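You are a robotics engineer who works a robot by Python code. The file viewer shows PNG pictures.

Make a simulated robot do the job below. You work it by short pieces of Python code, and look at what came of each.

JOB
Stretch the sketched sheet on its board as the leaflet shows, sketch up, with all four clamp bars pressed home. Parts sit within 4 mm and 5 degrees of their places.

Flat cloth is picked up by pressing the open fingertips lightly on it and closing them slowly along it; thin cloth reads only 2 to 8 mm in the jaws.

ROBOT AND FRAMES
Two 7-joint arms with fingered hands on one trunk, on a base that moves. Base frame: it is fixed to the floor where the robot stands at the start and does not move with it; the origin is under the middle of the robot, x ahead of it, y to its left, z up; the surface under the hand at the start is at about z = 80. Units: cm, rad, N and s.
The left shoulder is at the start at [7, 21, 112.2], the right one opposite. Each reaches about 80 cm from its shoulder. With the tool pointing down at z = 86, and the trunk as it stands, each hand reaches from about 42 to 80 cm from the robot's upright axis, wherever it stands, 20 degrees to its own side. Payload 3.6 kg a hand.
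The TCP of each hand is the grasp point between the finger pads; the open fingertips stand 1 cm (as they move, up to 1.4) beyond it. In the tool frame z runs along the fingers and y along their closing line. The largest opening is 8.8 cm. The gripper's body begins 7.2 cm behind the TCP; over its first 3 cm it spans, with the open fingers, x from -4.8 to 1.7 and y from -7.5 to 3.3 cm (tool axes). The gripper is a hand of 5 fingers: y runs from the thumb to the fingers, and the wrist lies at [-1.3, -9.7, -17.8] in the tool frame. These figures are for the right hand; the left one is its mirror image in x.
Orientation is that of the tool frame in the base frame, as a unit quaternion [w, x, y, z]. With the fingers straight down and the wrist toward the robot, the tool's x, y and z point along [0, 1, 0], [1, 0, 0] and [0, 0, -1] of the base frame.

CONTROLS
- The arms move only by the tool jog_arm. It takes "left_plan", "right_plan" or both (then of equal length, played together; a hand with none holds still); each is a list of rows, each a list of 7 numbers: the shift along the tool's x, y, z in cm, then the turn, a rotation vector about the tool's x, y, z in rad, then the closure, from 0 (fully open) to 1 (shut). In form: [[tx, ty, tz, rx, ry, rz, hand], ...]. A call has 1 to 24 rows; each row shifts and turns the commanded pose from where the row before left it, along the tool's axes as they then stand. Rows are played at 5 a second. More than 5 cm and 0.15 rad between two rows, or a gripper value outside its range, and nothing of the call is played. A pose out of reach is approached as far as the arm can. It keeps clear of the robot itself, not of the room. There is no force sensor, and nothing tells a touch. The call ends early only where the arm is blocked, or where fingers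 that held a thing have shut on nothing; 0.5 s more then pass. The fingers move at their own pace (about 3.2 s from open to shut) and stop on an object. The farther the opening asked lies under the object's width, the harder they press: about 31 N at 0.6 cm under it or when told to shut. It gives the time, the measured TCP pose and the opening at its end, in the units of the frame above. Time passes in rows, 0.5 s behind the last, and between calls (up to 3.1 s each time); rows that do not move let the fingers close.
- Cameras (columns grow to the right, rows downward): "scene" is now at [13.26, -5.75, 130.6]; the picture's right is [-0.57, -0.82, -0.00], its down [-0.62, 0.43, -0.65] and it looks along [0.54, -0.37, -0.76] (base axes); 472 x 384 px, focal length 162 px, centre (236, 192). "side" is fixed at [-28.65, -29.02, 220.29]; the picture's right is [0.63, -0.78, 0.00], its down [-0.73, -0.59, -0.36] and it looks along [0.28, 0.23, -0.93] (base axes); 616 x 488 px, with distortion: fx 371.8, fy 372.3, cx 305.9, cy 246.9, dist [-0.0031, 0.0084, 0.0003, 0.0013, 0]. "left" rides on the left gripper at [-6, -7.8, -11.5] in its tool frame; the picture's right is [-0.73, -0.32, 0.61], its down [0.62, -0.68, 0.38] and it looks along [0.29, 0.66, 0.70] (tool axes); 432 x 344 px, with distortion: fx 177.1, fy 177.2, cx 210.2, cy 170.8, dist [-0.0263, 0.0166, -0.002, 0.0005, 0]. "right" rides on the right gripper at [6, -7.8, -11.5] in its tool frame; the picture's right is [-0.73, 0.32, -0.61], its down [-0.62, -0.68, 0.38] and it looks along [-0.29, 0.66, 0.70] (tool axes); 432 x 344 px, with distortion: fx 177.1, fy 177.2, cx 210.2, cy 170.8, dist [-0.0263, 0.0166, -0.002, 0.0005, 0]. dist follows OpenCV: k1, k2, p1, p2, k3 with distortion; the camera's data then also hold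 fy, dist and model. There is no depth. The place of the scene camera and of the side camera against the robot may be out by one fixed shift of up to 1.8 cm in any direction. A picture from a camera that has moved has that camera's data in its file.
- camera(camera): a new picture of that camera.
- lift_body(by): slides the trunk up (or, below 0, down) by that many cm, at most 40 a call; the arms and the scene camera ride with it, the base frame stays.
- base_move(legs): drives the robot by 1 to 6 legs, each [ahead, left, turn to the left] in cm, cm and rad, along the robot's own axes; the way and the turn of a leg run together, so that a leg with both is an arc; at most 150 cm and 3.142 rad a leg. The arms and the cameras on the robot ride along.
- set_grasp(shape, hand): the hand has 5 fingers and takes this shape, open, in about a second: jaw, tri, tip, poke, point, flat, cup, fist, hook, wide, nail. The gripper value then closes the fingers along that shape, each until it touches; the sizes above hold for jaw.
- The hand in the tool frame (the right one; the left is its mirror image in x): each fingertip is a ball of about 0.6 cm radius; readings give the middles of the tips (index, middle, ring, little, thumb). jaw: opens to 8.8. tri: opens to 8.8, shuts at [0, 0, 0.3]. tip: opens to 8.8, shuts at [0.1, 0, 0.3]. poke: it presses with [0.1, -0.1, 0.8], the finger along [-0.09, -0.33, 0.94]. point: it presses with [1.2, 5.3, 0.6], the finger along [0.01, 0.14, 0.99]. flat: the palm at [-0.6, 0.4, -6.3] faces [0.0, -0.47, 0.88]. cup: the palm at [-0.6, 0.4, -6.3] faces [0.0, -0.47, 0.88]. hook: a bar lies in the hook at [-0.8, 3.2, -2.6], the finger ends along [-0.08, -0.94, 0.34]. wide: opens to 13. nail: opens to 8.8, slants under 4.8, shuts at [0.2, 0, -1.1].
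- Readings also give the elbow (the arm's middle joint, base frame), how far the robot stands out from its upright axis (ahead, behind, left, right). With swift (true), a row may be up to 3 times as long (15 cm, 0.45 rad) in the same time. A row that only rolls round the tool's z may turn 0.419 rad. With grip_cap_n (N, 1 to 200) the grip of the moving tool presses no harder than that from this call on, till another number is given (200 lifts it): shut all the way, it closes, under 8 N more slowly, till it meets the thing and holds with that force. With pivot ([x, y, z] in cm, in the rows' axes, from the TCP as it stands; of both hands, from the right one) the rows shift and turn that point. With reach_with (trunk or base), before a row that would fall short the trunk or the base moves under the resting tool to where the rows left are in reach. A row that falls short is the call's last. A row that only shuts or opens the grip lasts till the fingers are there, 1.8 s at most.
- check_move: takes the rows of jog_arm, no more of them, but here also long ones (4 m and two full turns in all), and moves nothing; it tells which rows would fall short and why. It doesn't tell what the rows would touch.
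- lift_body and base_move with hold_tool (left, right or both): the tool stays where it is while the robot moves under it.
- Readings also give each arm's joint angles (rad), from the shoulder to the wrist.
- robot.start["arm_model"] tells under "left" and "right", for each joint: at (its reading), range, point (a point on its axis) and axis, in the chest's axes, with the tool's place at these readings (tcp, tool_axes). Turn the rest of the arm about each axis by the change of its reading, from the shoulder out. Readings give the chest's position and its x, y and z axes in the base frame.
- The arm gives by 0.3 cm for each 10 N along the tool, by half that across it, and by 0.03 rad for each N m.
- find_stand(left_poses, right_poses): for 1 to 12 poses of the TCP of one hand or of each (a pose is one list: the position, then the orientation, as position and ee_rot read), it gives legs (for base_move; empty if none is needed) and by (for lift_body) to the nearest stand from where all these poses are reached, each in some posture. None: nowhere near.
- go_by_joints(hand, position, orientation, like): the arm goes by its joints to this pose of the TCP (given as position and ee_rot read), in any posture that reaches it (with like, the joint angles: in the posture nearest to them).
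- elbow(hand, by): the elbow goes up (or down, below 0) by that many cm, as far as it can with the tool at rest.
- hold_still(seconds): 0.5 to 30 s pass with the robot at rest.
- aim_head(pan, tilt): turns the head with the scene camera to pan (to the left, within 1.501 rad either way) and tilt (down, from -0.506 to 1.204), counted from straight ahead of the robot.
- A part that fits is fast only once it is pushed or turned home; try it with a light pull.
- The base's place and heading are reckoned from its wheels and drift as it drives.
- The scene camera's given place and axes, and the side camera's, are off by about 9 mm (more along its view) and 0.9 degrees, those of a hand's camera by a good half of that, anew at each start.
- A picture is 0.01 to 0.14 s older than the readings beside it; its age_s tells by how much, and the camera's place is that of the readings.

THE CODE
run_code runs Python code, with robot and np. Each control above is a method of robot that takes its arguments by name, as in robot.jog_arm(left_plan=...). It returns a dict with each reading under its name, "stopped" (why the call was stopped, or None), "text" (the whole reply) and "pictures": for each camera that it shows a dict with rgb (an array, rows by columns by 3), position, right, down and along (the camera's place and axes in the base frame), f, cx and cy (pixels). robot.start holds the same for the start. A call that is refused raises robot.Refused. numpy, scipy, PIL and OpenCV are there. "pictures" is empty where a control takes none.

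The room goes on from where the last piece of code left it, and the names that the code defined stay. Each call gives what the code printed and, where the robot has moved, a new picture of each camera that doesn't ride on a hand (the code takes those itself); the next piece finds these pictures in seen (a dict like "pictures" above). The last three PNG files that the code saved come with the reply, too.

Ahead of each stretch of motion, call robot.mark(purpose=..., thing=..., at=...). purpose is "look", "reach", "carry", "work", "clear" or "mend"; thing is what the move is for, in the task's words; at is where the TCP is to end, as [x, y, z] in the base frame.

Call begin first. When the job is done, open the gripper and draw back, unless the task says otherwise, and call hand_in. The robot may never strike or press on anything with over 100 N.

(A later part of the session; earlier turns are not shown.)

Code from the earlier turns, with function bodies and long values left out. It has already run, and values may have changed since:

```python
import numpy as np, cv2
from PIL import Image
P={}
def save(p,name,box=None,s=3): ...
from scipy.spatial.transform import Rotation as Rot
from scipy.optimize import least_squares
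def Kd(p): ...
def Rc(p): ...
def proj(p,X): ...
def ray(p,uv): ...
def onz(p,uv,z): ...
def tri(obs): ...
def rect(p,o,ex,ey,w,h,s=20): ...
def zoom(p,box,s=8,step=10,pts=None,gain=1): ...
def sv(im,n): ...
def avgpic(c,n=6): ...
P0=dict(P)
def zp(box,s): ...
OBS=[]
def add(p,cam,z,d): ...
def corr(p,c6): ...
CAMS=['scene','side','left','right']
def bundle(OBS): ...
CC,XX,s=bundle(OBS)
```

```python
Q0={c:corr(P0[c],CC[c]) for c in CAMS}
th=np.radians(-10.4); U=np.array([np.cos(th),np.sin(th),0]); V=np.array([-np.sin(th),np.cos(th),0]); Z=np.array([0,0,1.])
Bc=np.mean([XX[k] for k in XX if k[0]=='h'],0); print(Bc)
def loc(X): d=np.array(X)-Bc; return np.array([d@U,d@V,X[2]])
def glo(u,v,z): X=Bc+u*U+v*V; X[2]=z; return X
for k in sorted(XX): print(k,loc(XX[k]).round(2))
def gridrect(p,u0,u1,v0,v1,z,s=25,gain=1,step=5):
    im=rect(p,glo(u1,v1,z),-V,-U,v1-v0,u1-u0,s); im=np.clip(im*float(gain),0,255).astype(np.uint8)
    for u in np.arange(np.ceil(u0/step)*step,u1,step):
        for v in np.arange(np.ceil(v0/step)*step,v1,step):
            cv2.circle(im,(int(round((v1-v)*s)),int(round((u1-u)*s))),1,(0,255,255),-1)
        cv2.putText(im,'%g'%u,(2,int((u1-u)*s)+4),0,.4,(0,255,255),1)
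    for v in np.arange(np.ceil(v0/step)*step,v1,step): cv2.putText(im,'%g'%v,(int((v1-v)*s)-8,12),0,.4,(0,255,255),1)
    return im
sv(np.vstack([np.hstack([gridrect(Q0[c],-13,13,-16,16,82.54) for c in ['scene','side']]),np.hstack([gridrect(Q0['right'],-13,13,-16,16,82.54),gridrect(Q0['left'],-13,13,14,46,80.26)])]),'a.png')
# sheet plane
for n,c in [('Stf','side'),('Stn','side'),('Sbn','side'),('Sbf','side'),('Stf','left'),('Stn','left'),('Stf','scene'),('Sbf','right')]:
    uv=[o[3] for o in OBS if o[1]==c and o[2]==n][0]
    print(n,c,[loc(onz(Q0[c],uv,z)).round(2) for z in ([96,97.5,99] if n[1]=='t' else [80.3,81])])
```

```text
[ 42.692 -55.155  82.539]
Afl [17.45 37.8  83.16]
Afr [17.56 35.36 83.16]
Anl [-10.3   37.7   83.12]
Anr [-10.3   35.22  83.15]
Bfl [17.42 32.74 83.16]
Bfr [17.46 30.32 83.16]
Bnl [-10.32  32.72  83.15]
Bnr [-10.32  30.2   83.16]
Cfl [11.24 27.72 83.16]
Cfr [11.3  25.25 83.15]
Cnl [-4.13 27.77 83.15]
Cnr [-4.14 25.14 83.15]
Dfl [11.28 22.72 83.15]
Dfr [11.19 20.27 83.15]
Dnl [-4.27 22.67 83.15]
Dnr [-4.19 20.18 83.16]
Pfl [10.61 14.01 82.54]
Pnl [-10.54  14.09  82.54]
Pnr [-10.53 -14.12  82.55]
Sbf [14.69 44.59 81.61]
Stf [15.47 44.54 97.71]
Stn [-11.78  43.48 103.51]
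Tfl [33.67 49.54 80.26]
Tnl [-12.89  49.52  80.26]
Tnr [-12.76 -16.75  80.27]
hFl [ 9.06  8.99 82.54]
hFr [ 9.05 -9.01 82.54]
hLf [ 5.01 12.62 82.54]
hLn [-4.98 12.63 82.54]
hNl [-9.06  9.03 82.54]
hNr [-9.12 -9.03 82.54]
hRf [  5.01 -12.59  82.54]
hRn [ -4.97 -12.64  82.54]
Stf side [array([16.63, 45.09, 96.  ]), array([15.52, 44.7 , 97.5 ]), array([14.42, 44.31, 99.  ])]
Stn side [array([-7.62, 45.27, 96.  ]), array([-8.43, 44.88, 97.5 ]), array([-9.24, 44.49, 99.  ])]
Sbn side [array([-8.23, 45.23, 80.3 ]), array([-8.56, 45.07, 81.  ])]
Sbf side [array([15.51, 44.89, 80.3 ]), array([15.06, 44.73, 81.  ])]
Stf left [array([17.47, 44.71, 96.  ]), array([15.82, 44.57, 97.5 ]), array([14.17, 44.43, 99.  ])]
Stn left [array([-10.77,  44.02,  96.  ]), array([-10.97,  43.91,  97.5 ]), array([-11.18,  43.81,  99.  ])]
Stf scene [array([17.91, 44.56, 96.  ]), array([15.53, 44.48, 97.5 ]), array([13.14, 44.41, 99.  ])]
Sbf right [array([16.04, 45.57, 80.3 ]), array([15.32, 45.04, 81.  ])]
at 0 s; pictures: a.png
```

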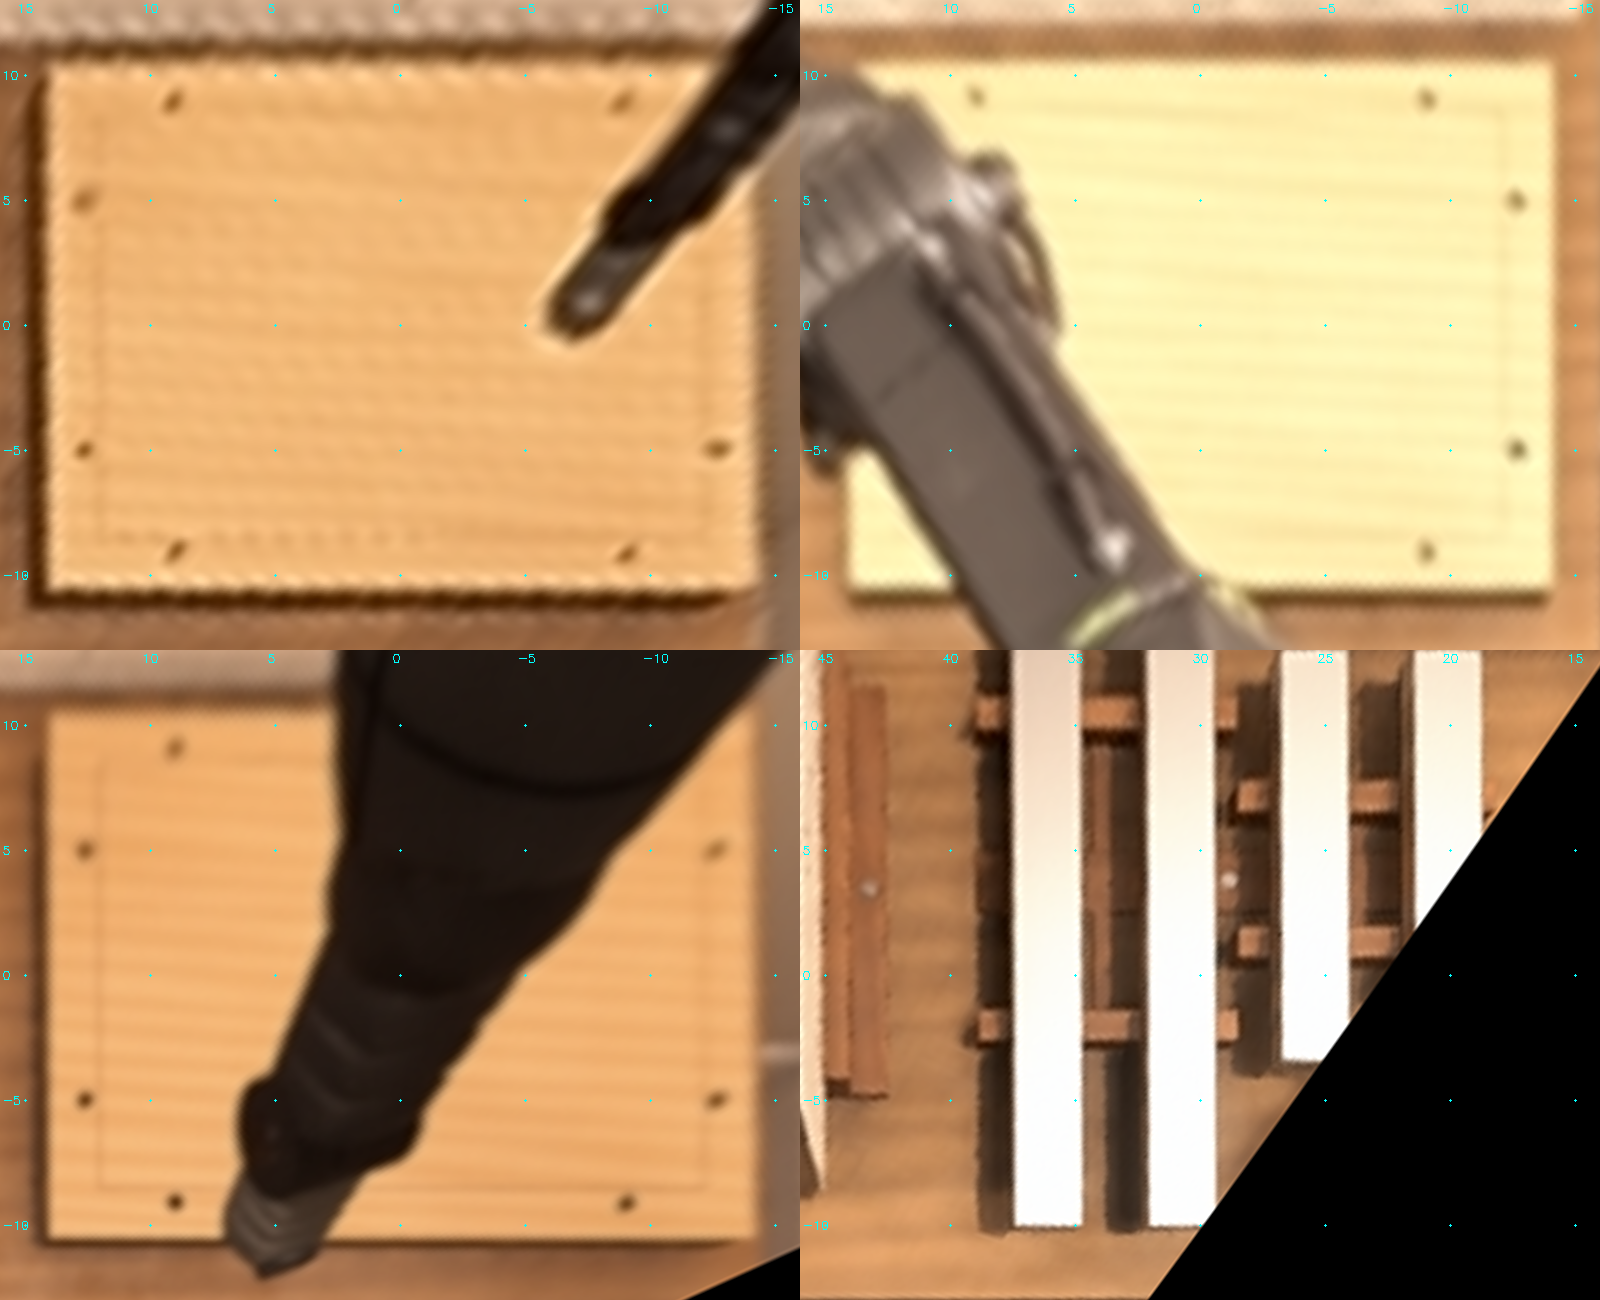

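```python
OBS=[o for o in OBS if not(o[1]=='left' and o[2]=='Stn')]
add(P0['left'],'left',zp((235,0),5),dict(Sbn=(466,1198),Lbl=(606,594)))
add(P0['side'],'side',zp((350,140),5),dict(Ltl=(756,85),Ltr=(1279,495)))
add(P0['side'],'side',zp((355,145),10),dict(Lbl=(931,690)))
add(P0['scene'],'scene',zp((150,70),6),dict(Ltl=(343,174),Ltr=(892,84)))
add(P0['right'],'right',zp((-432,0),2),dict(Ltl=(1401,65)))
add(P0['right'],'right',zp((0,0),6),dict(Lbl=(1027,770)))
CC,XX,s=bundle(OBS);Q0={c:corr(P0[c],CC[c]) for c in CAMS}
Bc=np.mean([XX[k] for k in XX if k[0]=='h'],0); print(Bc,CC)
for k in sorted(XX):
    if k[0] in 'SLT': print(k,loc(XX[k]).round(2))
Lbr=onz(Q0['side'],zp((425,215),10)(1069,745),XX['Lbl'][2]); print(loc(Lbr))
ex=XX['Ltr']-XX['Ltl'];w=np.linalg.norm(ex);ex/=w; ey=XX['Lbl']-XX['Ltl'];h=np.linalg.norm(ey);ey/=h
print(w,h)
sv(rect(Q0['side'],XX['Ltl'],ex,ey,w,h,32),'a.png')
sv(np.hstack([rect(Q0['left'],XX['Ltl'],ex,ey,w/2,h,32),rect(Q0['right'],XX['Ltl'],ex,ey,w/2,h,32)]),'b.png')
sv(rect(Q0['right'],glo(-10,44.8,99),U,-Z,27,20,30),'c.png')
```

```text
[ 42.606 -55.104  82.596] {'scene': array([ 0.035, -0.704,  0.591,  0.005,  0.013,  0.009]), 'side': array([ 0.667, -0.139,  0.349,  0.   ,  0.009, -0.005]), 'left': array([-0.625,  0.336, -0.105, -0.004,  0.005, -0.001]), 'right': array([ 0.116,  0.221,  0.213,  0.008,  0.004, -0.001])}
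Lbl [13.12 26.67 81.42]
Ltl [ 28.27  26.76 106.91]
Ltr [ 28.57 -15.36 106.89]
Sbf [14.74 44.54 81.67]
Sbn [-8.76 44.98 81.59]
Stf [15.65 44.53 97.6 ]
Tfl [33.64 49.45 80.34]
Tnl [-12.83  49.46  80.35]
Tnr [-12.76 -16.71  80.35]
[ 12.973 -15.353  81.423]
42.12038071271483 29.650086605724365
at 0 s; pictures: a.png, b.png, c.png
```

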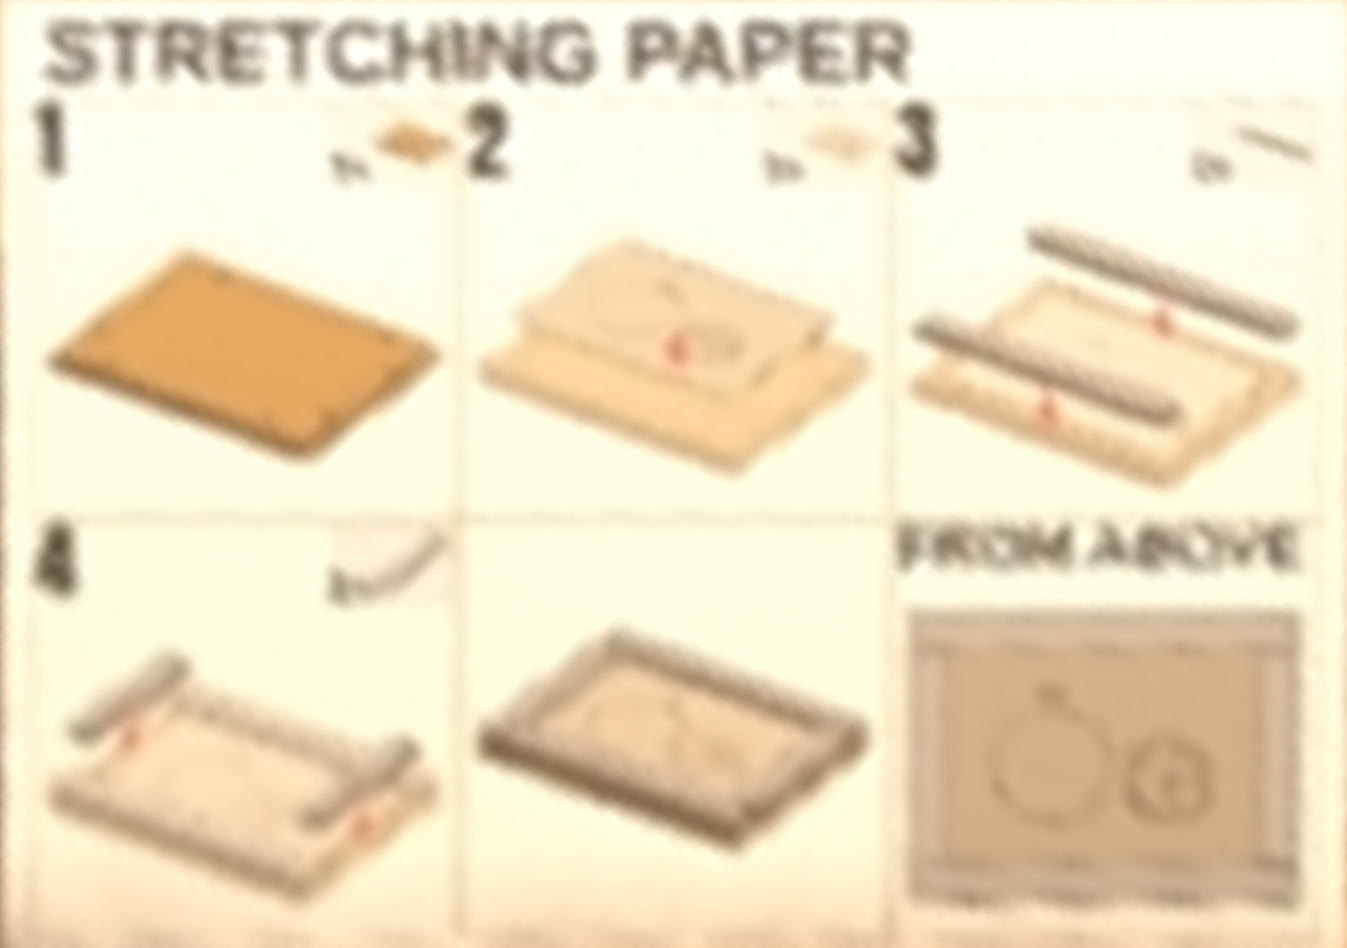

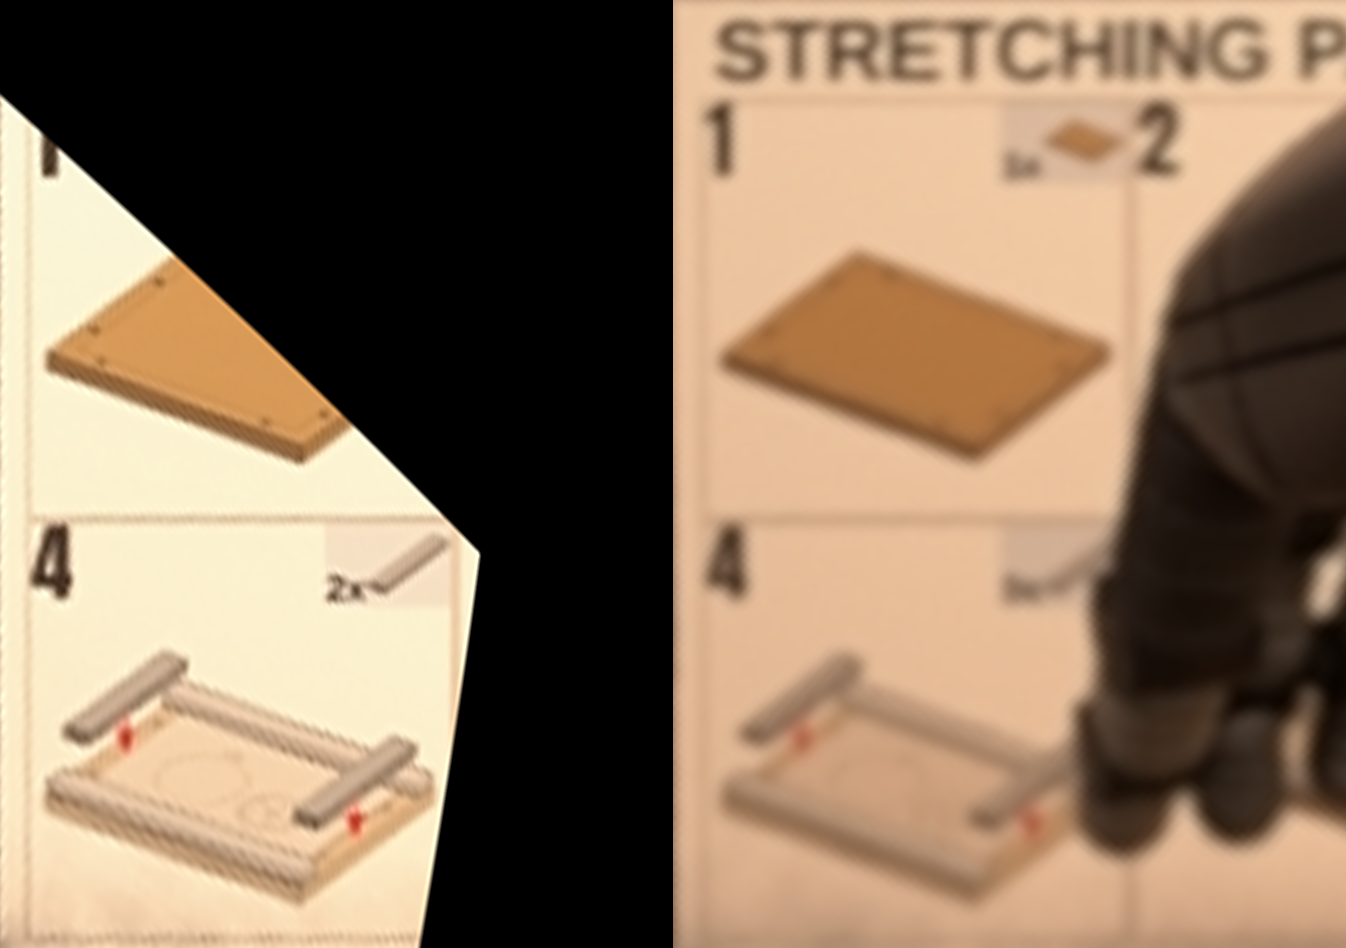

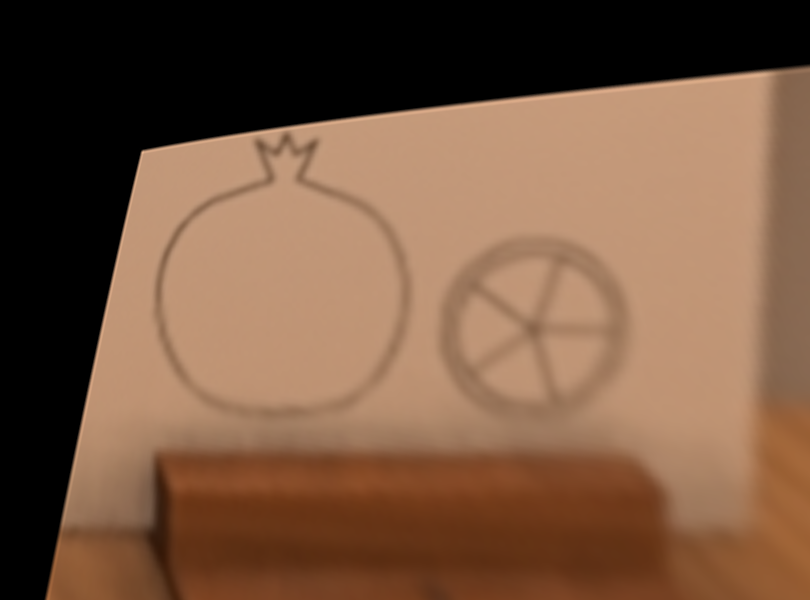

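```python
AM=robot.start['arm_model']
def rv(v): return Rot.from_rotvec(v).as_matrix()
def _rm(a,t):
    K=np.array([[0,-a[2],a[1]],[a[2],0,-a[0]],[-a[1],a[0],0]]);return np.eye(3)+np.sin(t)*K+(1-np.cos(t))*K@K
AMn={h:dict(at=np.array(m['at']),rng=np.array(m['range']),pt=np.array(m['point']),ax=np.array(m['axis'])/np.linalg.norm(m['axis'],axis=1)[:,None],tcp=np.array(m['tcp']),R=Rot.from_matrix(np.array(m['tool_axes']).T).as_matrix()) for h,m in AM.items()}
def fk(h,q):
    m=AMn[h];R=np.eye(3);t=np.zeros(3);pts=[];axs=[]
    for i in range(7):
        pts.append(R@m['pt'][i]+t);axs.append(R@m['ax'][i])
        Ri=_rm(m['ax'][i],q[i]-m['at'][i]); t=t+R@(m['pt'][i]-Ri@m['pt'][i]); R=R@Ri
    return R@m['tcp']+t,R@m['R'],np.array(pts),np.array(axs)
def ik(h,p,R,q0,it=60,center=.1):
    m=AMn[h];q=np.array(q0,float);lo,hi=m['rng'].T
    for k in range(it):
        t,Rt,pts,axs=fk(h,q)
        e=np.r_[(p-t)/30,Rot.from_matrix(R@Rt.T).as_rotvec()]
        J=np.vstack([np.cross(axs,t-pts).T/30,axs.T])
        Ji=J.T@np.linalg.inv(J@J.T+1e-3*np.eye(6))
        g=np.exp(-(q-lo)/.25)-np.exp(-(hi-q)/.25)
        dq=Ji@e+(center*3*(np.eye(7)-Ji@J)@g if k<it-8 else 0)
        dq*=min(1,.4/(np.abs(dq).max()+1e-9)); q=np.clip(q+dq,lo,hi)
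    t,Rt,pts,axs=fk(h,q)
    err=np.linalg.norm(np.r_[(p-t),30*Rot.from_matrix(R@Rt.T).as_rotvec()])
    return q,err,np.minimum(q-lo,hi-q).min(),pts
def Ryz(y,z):
    z=np.array(z,float);z/=np.linalg.norm(z);y=np.array(y,float);y=y-z*(y@z);y/=np.linalg.norm(y);return np.c_[np.cross(y,z),y,z]
def Rplace(b): b=np.radians(b); return Ryz(-Z*np.cos(b)+V*np.sin(b),-V*np.cos(b)-Z*np.sin(b))
def poses():
  return {'left':[('pre',glo(-13,44.8,90),Ryz(V,U)),('grasp',glo(-7,44.8,90),Ryz(V,U)),('lift',glo(-7,44.8,97),Ryz(V,U)),
   ('mid',glo(-4,28,100),Rot.from_matrix([Ryz(V,U),Rplace(12)]).mean().as_matrix()),('place',glo(0,10.3,87),Rplace(12)),('rel',glo(0,14,85),Rplace(25)),
   ('A',glo(3.6,36.5,83),Ryz(-V,-Z)),('D',glo(3.6,21.5,83),Ryz(-V,-Z)),('far',glo(9,0,84),Ryz(U,-Z)),('near',glo(-9,0,84),Ryz(U,-Z)),('L',glo(0,12.6,84),Ryz(-V,-Z)),('R',glo(0,-12.6,84),Ryz(-V,-Z))],
   'right':[('hold',glo(0,-11,83.5),Ryz(U+V,-Z)),('A',glo(3.6,36.5,83),Ryz(V,-Z)),('D',glo(3.6,21.5,83),Ryz(V,-Z)),('far',glo(9,0,84),Ryz(U,-Z)),('near',glo(-9,0,84),Ryz(U,-Z)),('L',glo(0,12.6,84),Ryz(V,-Z)),('R',glo(0,-12.6,84),Ryz(V,-Z))]}
def evalstand(u,v,hd,zc,verbose=False):
    c=glo(u,v,zc);Rb=rv([0,0,th+hd]);out=[]
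    for h,L in poses().items():
        q=AMn[h]['at']
        for n,p,R in L:
            q,err,mg,pts=ik(h,Rb.T@(p-c),Rb.T@R,q)
            out.append('%s:%s'%(n,'%.2f'%mg if err<.3 else 'X%.0f'%err))
            if verbose: print(h,n,q.round(2),round(err,2),round(mg,2),'elbow',pts[3].round(0),'wrist',pts[5].round(0))
        out.append('|')
    return ' '.join(out)
import time;t0=time.time()
for u in [-50,-56]:
  for v in [10,20]:
    for zc in [112,122]:
        print(u,v,zc,evalstand(u,v,0,zc))
print(time.time()-t0)
evalstand(-54,15,0,112,True)
```

```text
-50 10 112 pre:0.10 grasp:0.22 lift:0.03 mid:X4 place:0.61 rel:0.55 A:X67 D:X60 far:0.32 near:0.22 L:0.55 R:0.16 | hold:0.07 A:X47 D:X30 far:X12 near:X4 L:X17 R:0.03 |
-50 10 122 pre:X12 grasp:X7 lift:0.30 mid:X2 place:0.61 rel:0.61 A:X44 D:X53 far:0.29 near:0.13 L:0.58 R:0.02 | hold:X12 A:X52 D:X37 far:X23 near:X18 L:X26 R:X12 |
-50 20 112 pre:0.11 grasp:0.23 lift:0.05 mid:X21 place:0.42 rel:0.36 A:X60 D:X61 far:X5 near:0.00 L:0.48 R:X25 | hold:0.15 A:X35 D:X20 far:X17 near:X13 L:X8 R:X2 |
-50 20 122 pre:X8 grasp:X6 lift:0.12 mid:X5 place:0.58 rel:0.45 A:X51 D:X58 far:X125 near:X4 L:0.59 R:X14 | hold:0.65 A:0.16 D:0.58 far:0.56 near:0.28 L:0.57 R:0.36 |
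-56 10 112 pre:0.22 grasp:0.38 lift:0.21 mid:X1 place:0.52 rel:0.49 A:0.14 D:0.34 far:0.21 near:0.26 L:0.59 R:X11 | hold:0.02 A:X49 D:X35 far:X18 near:X5 L:X22 R:X6 |
-56 10 122 pre:X7 grasp:X4 lift:0.36 mid:0.01 place:0.53 rel:0.54 A:0.08 D:0.35 far:X0 near:0.20 L:0.63 R:X8 | hold:X13 A:X55 D:X42 far:X28 near:X17 L:X31 R:X19 |
-56 20 112 pre:0.23 grasp:0.33 lift:0.22 mid:X20 place:0.52 rel:0.52 A:0.29 D:0.40 far:X6 near:0.05 L:0.50 R:X18 | hold:X2 A:X40 D:X26 far:X25 near:X9 L:X14 R:X11 |
-56 20 122 pre:X6 grasp:X4 lift:0.19 mid:X4 place:0.52 rel:0.55 A:0.29 D:0.40 far:X16 near:0.06 L:0.43 R:X24 | hold:X12 A:X46 D:X33 far:X21 near:X8 L:X24 R:X20 |
1.6867058277130127
left pre [-0.51 -0.01 -0.04  2.35 -1.27 -0.71  2.72] 0.0 0.16 elbow [ -6.  21. -28.] wrist [ 23.  20. -23.]
left grasp [-0.29  0.01 -0.04  2.2  -1.19 -0.75  2.63] 0.0 0.31 elbow [  1.  21. -30.] wrist [ 29.  20. -23.]
left lift [-0.19  0.04 -0.06  2.38 -0.97 -0.92  2.33] 0.0 0.13 elbow [  4.  22. -31.] wrist [ 29.  20. -16.]
left mid [ 0.42 -0.4  -0.03  2.46 -0.64 -1.41  1.28] 25.02 0.0 elbow [ 21.   9. -25.] wrist [32. 17.  2.]
left place [ 1.26  0.49 -1.48  1.45  1.79 -0.92  2.35] 0.0 0.49 elbow [34. 33. -8.] wrist [ 53.  11. -12.]
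left rel [ 1.53  0.48 -1.86  1.47  1.91 -0.87  2.4 ] 0.0 0.54 elbow [35. 33. -2.] wrist [ 53.  11. -11.]
left A [ 1.43  0.71 -1.71  1.09  2.25 -1.14 -1.42] 0.0 0.28 elbow [32. 39. -4.] wrist [ 59.  31. -11.]
left D [ 1.42  0.46 -1.69  1.14  2.11 -0.98 -1.11] 0.0 0.43 elbow [35. 32. -5.] wrist [ 59.  16. -11.]
left far [ 1.4  -0.36 -1.72  0.57  0.97 -1.06  1.15] 0.0 0.04 elbow [34.  8. -5.] wrist [ 53. -14. -10.]
left near [ 1.78 -0.24 -2.09  1.58  1.11 -1.2   2.02] 0.0 0.16 elbow [36. 11.  5.] wrist [ 35. -14. -10.]
left L [ 1.6   0.3  -1.97  1.28 -0.88  0.74  2.19] 0.0 0.6 elbow [37. 28. -0.] wrist [ 55.   7. -10.]
left R [ 1.34 -0.4  -1.53  0.03 -1.16  1.04  2.03] 18.27 0.0 elbow [33.  7. -6.] wrist [ 60.  -3. -13.]
right hold [-1.12  2.27  0.54  1.67  2.37 -0.3  -0.68] 0.0 0.03 elbow [ 27. -43.   7.] wrist [ 48. -34. -11.]
right A [-1.15  2.57  1.03  1.35  2.39 -0.44 -0.74] 42.97 0.0 elbow [ 32. -35.  10.] wrist [ 57. -21.   5.]
right D [-1.15  2.57  0.94  1.33  2.65 -0.57 -1.14] 28.45 0.0 elbow [ 32. -36.  10.] wrist [ 57. -22.   3.]
right far [-1.05  2.57  0.01  1.78  2.86  0.36  0.11] 24.25 0.0 elbow [ 31. -38.  10.] wrist [ 43. -36. -16.]
right near [-0.85  2.57  0.33  2.42  2.86  0.92 -0.6 ] 21.31 0.0 elbow [ 28. -37.  15.] wrist [ 32. -20.  -8.]
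right L [-1.15  2.57  0.86  1.45  2.68 -0.6  -1.25] 16.09 0.0 elbow [ 32. -36.   9.] wrist [ 55. -21.  -1.]
right R [-1.15  2.4   0.6   1.25  2.86 -0.98 -1.8 ] 6.72 0.0 elbow [ 29. -40.   8.] wrist [ 56. -37.  -5.]
at 0 s; pictures: none, as the robot has not moved
```

```python
def q2R(q): return Rot.from_quat([q[1],q[2],q[3],q[0]]).as_matrix()
def R2q(R): q=Rot.from_matrix(R).as_quat(); return [float(q[3]),float(q[0]),float(q[1]),float(q[2])]
def pose(r,h): return np.array(r[h+'_position'],float),q2R(r[h+'_ee_rot'])
def rows_from(p,R,L):
    rows=[]
    for p2,R2,g in L:
        rows.append([float(x) for x in np.r_[R.T@(p2-p),Rot.from_matrix(R.T@R2).as_rotvec(),g]]);p,R=p2,R2
    return rows
S=robot.start
def hyp(u,v,hd,dz,L):
    c=glo(u,v,0);Rb=rv([0,0,th+hd]);return [(Rb.T@(p-c)+[.3,-.13,-dz],Rb.T@R,0) for n,p,R in L]
r=robot.check_move(left_plan=rows_from(*pose(S,'left'),hyp(-53,10,0,0,poses()['left'])))
print(r['text']); print([k for k in r])
r=robot.check_move(right_plan=rows_from(*pose(S,'right'),hyp(-53,10,0,0,poses()['right'])))
print(r['text'])
print(robot.camera(camera='left')['text'])
```

```text
left hand would fall short: row 1, 2, 3, 4, 7, 8, 9, 10, 11, 12 (row 1: joint 4 at its end (1 is at the shoulder); short by 32.8 cm and 1.466 rad; another posture of the arm reaches the last pose; with reach_with the robot looks for a place from which the rows are in reach)
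left fingertips at the last pose, as now bent (base frame): [[52.7, -27.5, 83.8], [54.1, -27.6, 83.7], [55.5, -27.6, 84.0], [56.8, -27.4, 85.6], [53.2, -17.6, 83.9]]
['stopped', 'text', 'left hand would fall short', 'left fingertips at the last pose, as now bent (base frame)', 'pictures']
right hand would fall short: row 2, 3 (row 2: joint 2 at its end (1 is at the shoulder); short by 6.1 cm and 0.087 rad; another posture of the arm reaches the last pose; with reach_with the robot looks for a place from which the rows are in reach)
right fingertips at the last pose, as now bent (base frame): [[52.7, -17.6, 83.9], [54.1, -17.5, 83.8], [55.5, -17.5, 84.1], [56.8, -17.7, 85.7], [53.2, -27.5, 84.0]]
taken
at 0 s; pictures: scene, side
```

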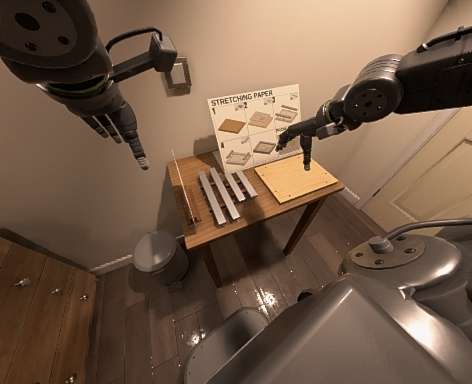

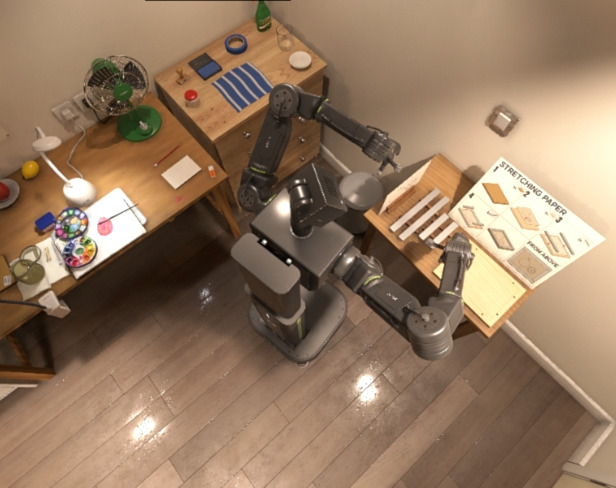

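```python
rng=np.random.default_rng(0)
def allik(h,p,R,n=25):
    lo,hi=AMn[h]['rng'].T;out=[]
    for i in range(n):
        q,e,m,pts=ik(h,p,R,lo+(hi-lo)*rng.uniform(.1,.9,7),it=80)
        if e<.2 and all(np.abs(q-o[0]).max()>.6 for o in out): out.append((q,m,pts))
    return sorted(out,key=lambda o:-o[1])
def tochest(st,p,R):
    u,v,hd,zc=st;c=glo(u,v,zc);Rb=rv([0,0,th+hd]);return Rb.T@(p-c),Rb.T@R
st=(-54,10,0,112)
for al in [0,25]:
    Ra=rv([0,np.radians(al),0])
    for n,p,R in [('pre',glo(-12,44.8,92),Ryz(V,U)),('grasp',glo(-7,44.8,90),Ryz(V,U)),('lift',glo(-7,44.8,96),Ryz(V,U)),('mid',glo(0,28,100),Rot.from_matrix([Ryz(V,U),Rplace(12)]).mean().as_matrix()),('place',glo(0,10.3,87),Rplace(12))]:
        for q,m,pts in allik('left',*tochest(st,p,R@Ra))[:3]: print(al,n,q.round(2),round(m,2),pts[3].round(0))
for n,p,R in poses()['left'][6:]:
    for q,m,pts in allik('left',*tochest(st,p,R))[:3]: print(n,q.round(2),round(m,2),pts[3].round(0))
for n,p,R in poses()['right']:
    for q,m,pts in allik('right',*tochest(st,p,R))[:3]: print('R',n,q.round(2),round(m,2),pts[3].round(0))
```

```text
0 pre [-0.45  0.01  0.15  2.38 -0.96 -0.64  2.51] 0.14 [ -4.  22. -29.]
0 pre [-0.47  0.23  0.05  2.38  2.12  0.84 -0.45] 0.14 [ -4.  28. -28.]
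0 grasp [-0.29  0.01  0.13  2.19 -1.01 -0.63  2.54] 0.32 [  1.  22. -30.]
0 grasp [-0.3   0.22  0.02  2.19  2.1   0.81 -0.43] 0.32 [  1.  28. -29.]
0 lift [-0.22  0.09  0.11  2.35 -0.8  -0.82  2.32] 0.17 [  3.  24. -30.]
0 lift [-0.23  0.21  0.05  2.35  2.31  0.91 -0.71] 0.17 [  3.  28. -30.]
0 mid [ 1.95  1.03 -1.99  2.23 -2.26  1.11  0.13] 0.28 [24. 46.  6.]
0 mid [-0.7   2.39  0.53  2.23  0.86 -0.77 -2.67] 0.17 [24. 41. 16.]
0 mid [ 2.22  0.93 -2.31  2.23  0.89 -0.97 -2.88] 0.12 [24. 45. 11.]
0 place [ 1.4   0.61 -1.7   1.5  -1.12  0.83 -0.94] 0.59 [33. 36. -5.]
0 place [ 1.36  0.61 -1.63  1.5   1.97 -0.86  2.22] 0.55 [33. 36. -6.]
25 grasp [-0.14  0.02  0.15  2.35 -0.56 -1.13  1.8 ] 0.17 [  5.  22. -31.]
25 grasp [-0.14  0.03  0.14  2.35  2.58  1.14 -1.32] 0.17 [  5.  23. -31.]
25 lift [ 0.04 -0.1   0.21  2.45 -0.52 -1.27  1.52] 0.06 [ 11.  19. -30.]
25 lift [ 0.04 -0.1   0.21  2.45  2.63  1.27 -1.62] 0.06 [ 11.  19. -30.]
25 mid [ 2.09  0.94 -2.05  1.97 -1.66  1.09 -0.53] 0.32 [25. 44.  9.]
25 mid [ 2.08  0.94 -2.03  1.97  1.48 -1.1   2.61] 0.31 [25. 44.  9.]
25 mid [-0.77  2.35  0.71  1.97 -1.51  0.85 -0.53] 0.22 [24. 42. 15.]
25 place [ 1.54  0.33 -2.    1.   -0.56  1.22 -1.62] 0.19 [37. 28. -2.]
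25 place [ 1.45  0.36 -1.79  1.    2.39 -1.28  1.6 ] 0.13 [36. 29. -4.]
A [ 1.54  0.74 -1.95  1.   -0.68  1.16  1.54] 0.25 [31. 40. -2.]
A [ 1.44  0.76 -1.74  1.    2.31 -1.21 -1.54] 0.2 [31. 40. -4.]
D [ 1.53  0.54 -1.89  1.16 -0.81  0.95  1.87] 0.46 [34. 35. -2.]
D [ 1.42  0.56 -1.69  1.16  2.15 -1.02 -1.2 ] 0.39 [34. 35. -4.]
D [ 1.8  -0.36  2.5   1.16  1.51  1.32  0.84] 0.04 [36. 12.  4.]
far [ 1.45 -0.13 -1.77  0.92  0.96 -1.09  1.27] 0.28 [37. 15. -4.]
far [ 1.52 -0.15 -1.92  0.91 -2.05  1.02 -1.82] 0.26 [37. 14. -2.]
near [ 1.85 -0.12 -2.16  1.76 -2.07  1.15 -1.04] 0.26 [36. 15.  7.]
near [ 1.84 -0.11 -2.15  1.76  1.06 -1.17  2.09] 0.25 [36. 15.  6.]
L [ 1.51  0.46 -1.81  1.35 -1.04  0.84  2.2 ] 0.57 [35. 32. -2.]
L [ 1.43  0.48 -1.68  1.35  1.99 -0.91 -0.9 ] 0.51 [35. 33. -4.]
R hold [ 1.24  1.02 -1.47  1.73  1.43 -0.77 -0.1 ] 0.64 [ 25. -45.  -6.]
R hold [ 1.94  0.83 -2.46  1.73  1.9  -0.3  -0.18] 0.11 [ 28. -42.   6.]
R hold [-1.06  2.48  0.4   1.73 -0.41  0.14  2.28] 0.08 [ 30. -39.  10.]
R D [ 1.35 -0.04 -1.55  0.74  1.92 -1.   -0.97] 0.36 [ 37. -17.  -7.]
R D [ 1.44 -0.06 -1.8   0.74 -0.93  0.92  2.11] 0.35 [ 37. -16.  -4.]
R far [ 1.61  0.46 -1.96  1.45 -2.16  0.92 -1.83] 0.49 [ 36. -32.   0.]
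R far [ 1.57  0.47 -1.9   1.45  0.96 -0.95  1.28] 0.46 [ 35. -32.  -1.]
R far [ 1.11  0.46 -1.2   1.45  0.63 -1.26  0.95] 0.15 [ 33. -32. -12.]
R near [ 1.81  0.6  -2.21  2.22 -2.44  1.18 -1.22] 0.24 [ 33. -36.   5.]
R near [ 1.78  0.62 -2.19  2.22  0.7  -1.19  1.9 ] 0.22 [ 33. -37.   4.]
R L [ 1.56  0.32 -1.91  1.28 -0.94  0.76  2.22] 0.65 [ 37. -28.  -1.]
R L [ 1.43  0.35 -1.68  1.28  1.95 -0.89 -0.83] 0.52 [ 36. -29.  -5.]
R R [ 1.56  0.84 -1.9   1.32 -0.81  1.03  1.74] 0.38 [ 29. -42.  -1.]
R R [ 1.46  0.86 -1.73  1.32  2.21 -1.09 -1.35] 0.32 [ 29. -42.  -3.]
R R [ 1.88 -0.15  2.51  1.32  1.36  1.37  0.6 ] 0.04 [ 37. -18.   7.]
at 0 s; pictures: none, as the robot has not moved
```

```python
seeds={'left':dict(pre=[-.45,.1,.15,2.3,-.96,-.64,2.5],grasp=[-.29,.1,.13,2.19,-1,-.63,2.5],lift=[-.22,.09,.11,2.35,-.8,-.82,2.32],place=[1.36,.61,-1.63,1.5,1.97,-.86,2.22],rel=[1.36,.61,-1.63,1.5,1.97,-.86,2.22],A=[1.44,.76,-1.74,1,2.31,-1.21,-1.54],D=[1.42,.56,-1.69,1.16,2.15,-1,-1.2],far=[1.45,-.13,-1.77,.92,.96,-1.09,1.27],near=[1.84,-.11,-2.15,1.76,1.06,-1.17,2.09],L=[1.43,.48,-1.68,1.35,1.99,-.91,-.9],R=[1.43,0,-1.68,1,1.9,-.91,-.6]),
'right':dict(hold=[1.24,1.02,-1.47,1.73,1.43,-.77,-.1],D=[1.35,-.04,-1.55,.74,1.92,-1,-.97],far=[1.57,.47,-1.9,1.45,.96,-.95,1.28],near=[1.78,.62,-2.19,2.22,.7,-1.19,1.9],L=[1.43,.35,-1.68,1.28,1.95,-.89,-.83],R=[1.46,.86,-1.73,1.32,2.21,-1.09,-1.35])}
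def ev(st):
    o=[]
    for h,L in poses().items():
        for n,p,R in L:
            if n in seeds[h]:
                q,e,m,pts=ik(h,*tochest(st,p,R),seeds[h][n]); o.append('%s:%s'%(n,'%.2f'%m if e<.3 else 'X%.0f'%e)+('(%.1f)'%q[3] if n in 'AR' or n=='far' else ''))
        o.append('|')
    return ' '.join(o)
for hd in [0,-.15]:
  for u in [-52,-55,-58]:
    for v in [0,5,10]:
        print(u,v,hd,ev((u,v,hd,112)))
```

```text
-52 0 0 pre:0.25 grasp:0.38 lift:0.21 place:0.51 rel:0.46 A:0.06(0.8) D:0.32 far:0.40(1.4) near:0.24 L:0.48 R:0.49(1.2) | hold:0.65 D:X11 far:0.40(1.4) near:0.24 L:0.50 R:0.48(1.5) |
-52 5 0 pre:0.18 grasp:0.31 lift:0.13 place:0.57 rel:0.50 A:0.16(1.0) D:0.38 far:0.37(1.2) near:0.25 L:0.52 R:0.32(1.0) | hold:0.67 D:0.24 far:0.42(1.5) near:0.21 L:0.58 R:0.43(1.5) |
-52 10 0 pre:0.13 grasp:0.27 lift:0.09 place:0.63 rel:0.55 A:0.25(1.1) D:0.43 far:0.30(1.1) near:0.23 L:0.55 R:0.10(0.7) | hold:0.68 D:0.43 far:0.44(1.6) near:0.19 L:0.57 R:0.36(1.4) |
-55 0 0 pre:0.31 grasp:0.45 lift:0.29 place:0.46 rel:0.42 A:X3(0.4) D:0.25 far:0.42(1.2) near:0.26 L:0.43 R:0.41(0.9) | hold:0.67 D:X10 far:0.43(1.2) near:0.26 L:0.42 R:0.43(1.3) |
-55 5 0 pre:0.24 grasp:0.39 lift:0.22 place:0.52 rel:0.47 A:0.07(0.7) D:0.32 far:0.40(1.1) near:0.27 L:0.47 R:0.21(0.7) | hold:0.68 D:X1 far:0.45(1.3) near:0.25 L:0.52 R:0.37(1.3) |
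-55 10 0 pre:0.20 grasp:0.35 lift:0.17 place:0.57 rel:0.50 A:0.17(0.9) D:0.37 far:0.24(0.8) near:0.25 L:0.50 R:X5(0.3) | hold:0.68 D:0.30 far:0.48(1.4) near:0.24 L:0.52 R:0.31(1.3) |
-58 0 0 pre:0.38 grasp:0.51 lift:0.38 place:0.40 rel:0.38 A:X8(0.0) D:0.15 far:0.45(1.0) near:0.29 L:0.36 R:0.29(0.6) | hold:0.68 D:X10 far:0.46(1.0) near:0.29 L:0.30 R:0.36(1.1) |
-58 5 0 pre:0.31 grasp:0.46 lift:0.31 place:0.45 rel:0.42 A:X3(0.3) D:0.22 far:0.34(0.8) near:0.29 L:0.40 R:X1(0.3) | hold:0.68 D:X5 far:0.48(1.1) near:0.28 L:0.44 R:0.31(1.1) |
-58 10 0 pre:0.27 grasp:0.43 lift:0.27 place:0.50 rel:0.45 A:0.05(0.6) D:0.27 far:0.10(0.5) near:0.27 L:0.43 R:X11(0.0) | hold:0.67 D:X2 far:0.51(1.2) near:0.28 L:0.44 R:0.24(1.1) |
-52 0 -0.15 pre:0.22 grasp:0.33 lift:0.15 place:0.54 rel:0.46 A:0.11(1.0) D:0.36 far:0.36(1.6) near:0.18 L:0.51 R:0.63(1.4) | hold:0.67 D:X21 far:0.40(1.2) near:0.27 L:0.24 R:0.43(1.3) |
-52 5 -0.15 pre:0.14 grasp:0.25 lift:0.07 place:0.61 rel:0.51 A:0.21(1.2) D:0.43 far:0.36(1.4) near:0.21 L:0.56 R:0.57(1.2) | hold:0.68 D:X10 far:0.44(1.3) near:0.27 L:0.41 R:0.38(1.3) |
-52 10 -0.15 pre:0.09 grasp:0.20 lift:0.01 place:0.66 rel:0.54 A:0.29(1.3) D:0.48 far:0.34(1.3) near:0.23 L:0.59 R:0.39(1.0) | hold:0.68 D:0.10 far:0.47(1.4) near:0.27 L:0.51 R:0.32(1.3) |
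-55 0 -0.15 pre:0.27 grasp:0.40 lift:0.23 place:0.49 rel:0.44 A:0.03(0.8) D:0.31 far:0.40(1.4) near:0.21 L:0.47 R:0.58(1.2) | hold:0.68 D:X20 far:0.34(1.0) near:0.30 L:0.10 R:0.36(1.1) |
-55 5 -0.15 pre:0.19 grasp:0.32 lift:0.14 place:0.56 rel:0.49 A:0.14(1.0) D:0.37 far:0.38(1.3) near:0.23 L:0.51 R:0.51(1.0) | hold:0.68 D:X14 far:0.47(1.1) near:0.30 L:0.31 R:0.31(1.1) |
-55 10 -0.15 pre:0.14 grasp:0.27 lift:0.09 place:0.62 rel:0.53 A:0.23(1.1) D:0.43 far:0.37(1.1) near:0.24 L:0.55 R:0.31(0.8) | hold:0.67 D:X9 far:0.50(1.2) near:0.31 L:0.43 R:0.25(1.0) |
-58 0 -0.15 pre:0.33 grasp:0.47 lift:0.31 place:0.44 rel:0.41 A:X6(0.3) D:0.24 far:0.43(1.2) near:0.23 L:0.42 R:0.51(1.0) | hold:0.67 D:X20 far:0.22(0.7) near:0.32 L:X2 R:0.28(0.9) |
-58 5 -0.15 pre:0.25 grasp:0.40 lift:0.23 place:0.50 rel:0.45 A:0.04(0.7) D:0.30 far:0.41(1.1) near:0.25 L:0.46 R:0.42(0.8) | hold:0.67 D:X14 far:0.39(0.9) near:0.33 L:0.10 R:0.22(0.9) |
-58 10 -0.15 pre:0.20 grasp:0.35 lift:0.18 place:0.56 rel:0.49 A:0.15(0.9) D:0.36 far:0.39(0.9) near:0.26 L:0.50 R:0.07(0.2) | hold:0.65 D:X9 far:0.53(1.0) near:0.34 L:0.32 R:0.15(0.8) |
at 0 s; pictures: none, as the robot has not moved
```

```python
st=(-52.5,6,-.05,112)
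def fromchest(st,p,R):
    u,v,hd,zc=st;c=glo(u,v,zc);Rb=rv([0,0,th+hd]);return Rb@p+c,Rb@R
RL=np.array([U,V,Z])
qs={n:ik('left',*tochest(st,p,R),seeds['left'][n])[0] for n,p,R in poses()['left'] if n in seeds['left']}
for k in qs: print(k,qs[k].round(2))
sheetT=np.array([[-7.5,0,-1.5],[9.5,0,-1.5],[9.5,0,22.5],[-7.5,0,22.5]])
def trace(qa,qb,sheet=False,n=8):
    out=[]
    for t in np.linspace(0,1,n+1):
        q=qa+(qb-qa)*t;p,R,pts,_=fk('left',q);p,R=fromchest(st,p,R);out.append(('',p,R))
        print(round(t,2),loc(p).round(0),'z',(RL@R[:,2]).round(2),'y',(RL@R[:,1]).round(2),'elb',pts[3].round(0),[loc(p+R@c).round(0) for c in sheetT] if sheet else '')
    return out
a=trace(AMn['left']['at'],qs['pre'])
b=trace(qs['lift'],qs['place'],True)
PL=poses()['left']
L=a[1:]+PL[1:3]+b[1:]+PL[5:6]
print(robot.check_move(left_plan=rows_from(*pose(S,'left'),hyp(st[0],st[1],st[2],0,L)))['text'])
```

```text
pre [-0.54 -0.09  0.41  2.36 -0.81 -0.41  2.48]
grasp [-0.35  0.    0.34  2.23 -0.82 -0.52  2.45]
lift [-0.3   0.13  0.33  2.41 -0.59 -0.77  2.25]
place [ 1.39  0.82 -1.69  1.64  2.01 -0.83  2.18]
rel [ 1.53  0.81 -1.86  1.66  1.89 -0.9   2.3 ]
A [ 1.45  0.93 -1.77  1.08  2.32 -1.22 -1.6 ]
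D [ 1.43  0.77 -1.7   1.31  2.15 -1.01 -1.22]
far [ 1.6   0.09 -1.97  1.25  1.03 -1.04  1.49]
near [ 1.9   0.02 -2.22  1.97  1.   -1.17  2.23]
L [ 1.45  0.69 -1.72  1.53  1.99 -0.88 -0.9 ]
R [ 1.4  -0.04 -1.66  0.97  1.86 -0.86 -0.66]
0.0 [ -9.  -1. 113.] z [ 0. -0. -1.] y [ 1.   -0.05  0.  ] elb [29. 25. 21.] 
0.12 [-13. -11. 111.] z [-0.08 -0.32 -0.94] y [ 0.96 -0.29  0.01] elb [35. 24. 13.] 
0.25 [-16. -16. 114.] z [-0.22 -0.68 -0.7 ] y [ 0.92 -0.37  0.07] elb [37. 23.  3.] 
0.38 [-14. -16. 120.] z [-0.25 -0.93 -0.27] y [ 0.95 -0.29  0.1 ] elb [37. 22. -8.] 
0.5 [ -7.  -9. 123.] z [-0.05 -0.98  0.18] y [ 1.   -0.04  0.03] elb [ 32.  21. -17.] 
0.62 [  2.   3. 119.] z [ 0.33 -0.83  0.44] y [ 0.94  0.3  -0.14] elb [ 25.  21. -25.] 
0.75 [  4.  19. 108.] z [ 0.7  -0.56  0.45] y [ 0.7   0.64 -0.3 ] elb [ 15.  20. -30.] 
0.88 [-1. 33. 97.] z [ 0.93 -0.25  0.26] y [ 0.32  0.9  -0.28] elb [  4.  20. -31.] 
1.0 [-13.  45.  90.] z [ 1.  0. -0.] y [-0.  1.  0.] elb [ -7.  19. -28.] 
0.0 [-7. 45. 97.] z [ 1. -0.  0.] y [0. 1. 0.] elb [  1.  26. -30.] [array([ -8.,  45., 105.]), array([-9., 45., 88.]), array([15., 45., 88.]), array([ 15.,  45., 105.])]
0.12 [ 1. 32. 98.] z [ 0.91 -0.4   0.11] y [ 0.41  0.88 -0.22] elb [  7.  28. -30.] [array([ -0.,  35., 105.]), array([-0., 30., 89.]), array([21., 21., 92.]), array([ 21.,  25., 108.])]
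0.25 [  4.  19. 100.] z [ 0.68 -0.72  0.17] y [ 0.72  0.6  -0.35] elb [ 13.  30. -29.] [array([  4.,  23., 107.]), array([ 1., 16., 91.]), array([18., -1., 95.]), array([ 20.,   5., 111.])]
0.38 [  3.   8. 100.] z [ 0.39 -0.91  0.15] y [ 0.85  0.29 -0.45] elb [ 19.  32. -26.] [array([  5.,  11., 107.]), array([-1.,  6., 92.]), array([  8., -16.,  95.]), array([ 14., -11., 110.])]
0.5 [-0.  1. 98.] z [ 0.12 -0.99  0.07] y [ 0.81  0.06 -0.58] elb [ 23.  33. -23.] [array([  4.,   3., 104.]), array([-6.,  1., 90.]), array([ -3., -23.,  92.]), array([  7., -21., 106.])]
0.62 [-3. -2. 94.] z [-0.06 -1.   -0.03] y [ 0.67 -0.02 -0.74] elb [ 27.  35. -19.] [array([ 3., -1., 99.]), array([-10.,   0.,  88.]), array([-11., -24.,  87.]), array([  2., -25.,  99.])]
0.75 [-3. -0. 90.] z [-0.14 -0.98 -0.11] y [ 0.48  0.03 -0.88] elb [ 29.  37. -14.] [array([ 3., -0., 94.]), array([-12.,   3.,  86.]), array([-15., -21.,  83.]), array([ -0., -24.,  91.])]
0.88 [-2.  4. 88.] z [-0.12 -0.98 -0.18] y [ 0.25  0.14 -0.96] elb [30. 40. -9.] [array([ 5.,  4., 90.]), array([-11.,   7.,  86.]), array([-14., -17.,  82.]), array([  2., -19.,  85.])]
1.0 [ 0. 10. 87.] z [-0.   -0.98 -0.21] y [-0.    0.21 -0.98] elb [29. 42. -5.] [array([ 8., 12., 87.]), array([-9., 12., 87.]), array([-10., -12.,  82.]), array([  8., -12.,  82.])]
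every row is in reach
left fingertips at the last pose, as now bent (base frame): [[52.7, 12.5, 80.5], [51.3, 12.4, 80.4], [49.9, 12.6, 80.5], [48.5, 13.9, 81.3], [52.4, 8.4, 89.5]]
at 0 s; pictures: scene, side
```

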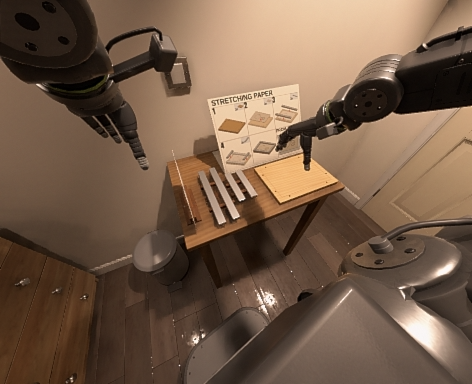

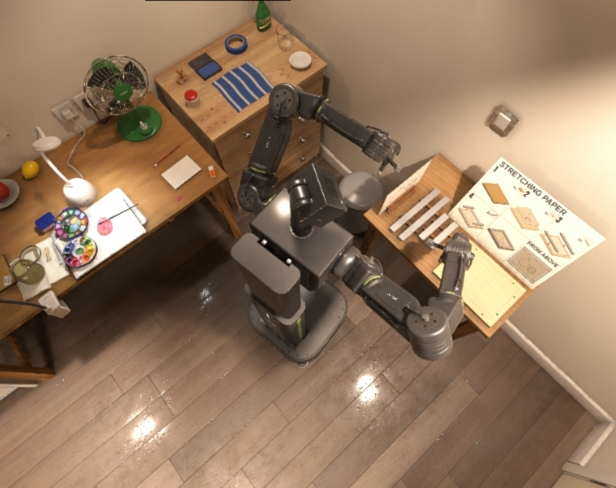

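```python
tgt=glo(st[0],st[1],0)[:2]; dth=th+st[2]-.002; d=tgt-np.array([.3,-.13])
leg=rv([0,0,-dth/2-.002])[:2,:2]@d/np.sinc(dth/2/np.pi)
pl,_=fromchest(st,AMn['left']['tcp'],np.eye(3))
robot.mark(purpose='reach',thing='sketched sheet',at=[float(x) for x in pl])
r=robot.base_move(legs=[[float(leg[0]),float(leg[1]),float(dth)]]); print(r['text'])
r=robot.aim_head(pan=0.2,tilt=0.88); print(r['text']); S=r
```

```text
time_s: 3.1
left_position: [32.59, -55.61, 113.38]
left_ee_rot: [-0.001, 0.786, 0.619, 0.001]
left_gripper_width: 8.77
left_shape: jaw
left_fingertips: [[-0.56, 4.92, 0.14], [0.97, 4.97, 0.31], [2.32, 5.05, 0.05], [3.63, 4.77, -1.67], [-0.01, -4.99, 0.08]]
left_joint angles: [2.346, 0.211, -1.733, 1.81, 1.663, -1.412, 1.581]
left_elbow: [25.21, -22.86, 133.24]
right_position: [16.85, -84.99, 103.11]
right_ee_rot: [-0.002, 0.785, 0.619, 0.001]
right_gripper_width: 8.78
right_shape: jaw
right_fingertips: [[0.56, 4.94, 0.21], [-0.94, 4.95, 0.27], [-2.28, 5.03, 0.07], [-3.58, 4.82, -1.59], [-0.01, -4.97, 0.11]]
right_joint angles: [0.506, 2.402, -0.604, 2.391, 1.855, -0.511, 0.438]
right_elbow: [-19.78, -81.55, 132.12]
trunk travel left (down, up): [-65.7, 28.3]
robot x, y, heading: [-8.64, -39.79, -0.235]
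stands out: [50.1, 26.7, 29.7, 50.5]
chest position: [-8.49, -40.02, 112.21]
chest axes: [[0.9723, -0.2339, -0.0015], [0.2339, 0.9723, 0.0023], [0.0009, -0.0026, 1.0]]
head pan, tilt: [-0.606, 0.859]
time_s: 4.7
left_position: [32.67, -55.42, 113.37]
left_ee_rot: [-0.001, 0.786, 0.619, 0.0]
left_gripper_width: 8.77
left_shape: jaw
left_fingertips: [[-0.56, 4.92, 0.14], [0.97, 4.97, 0.31], [2.32, 5.05, 0.05], [3.63, 4.77, -1.67], [-0.01, -4.99, 0.08]]
left_joint angles: [2.346, 0.211, -1.733, 1.81, 1.663, -1.412, 1.581]
left_elbow: [25.54, -22.58, 133.31]
right_position: [16.96, -84.94, 103.26]
right_ee_rot: [-0.001, 0.785, 0.619, 0.001]
right_gripper_width: 8.78
right_shape: jaw
right_fingertips: [[0.56, 4.94, 0.21], [-0.94, 4.95, 0.27], [-2.28, 5.03, 0.07], [-3.58, 4.82, -1.59], [-0.01, -4.97, 0.11]]
right_joint angles: [0.504, 2.402, -0.602, 2.393, 1.855, -0.511, 0.438]
right_elbow: [-19.78, -81.55, 132.12]
trunk travel left (down, up): [-65.7, 28.3]
robot x, y, heading: [-8.64, -39.79, -0.235]
stands out: [50.1, 26.7, 29.9, 50.3]
chest position: [-8.43, -39.98, 112.08]
chest axes: [[0.9723, -0.2338, -0.0016], [0.2338, 0.9723, 0.0013], [0.0013, -0.0017, 1.0]]
head pan, tilt: [0.201, 0.878]
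at 5 s; pictures: scene, side
```

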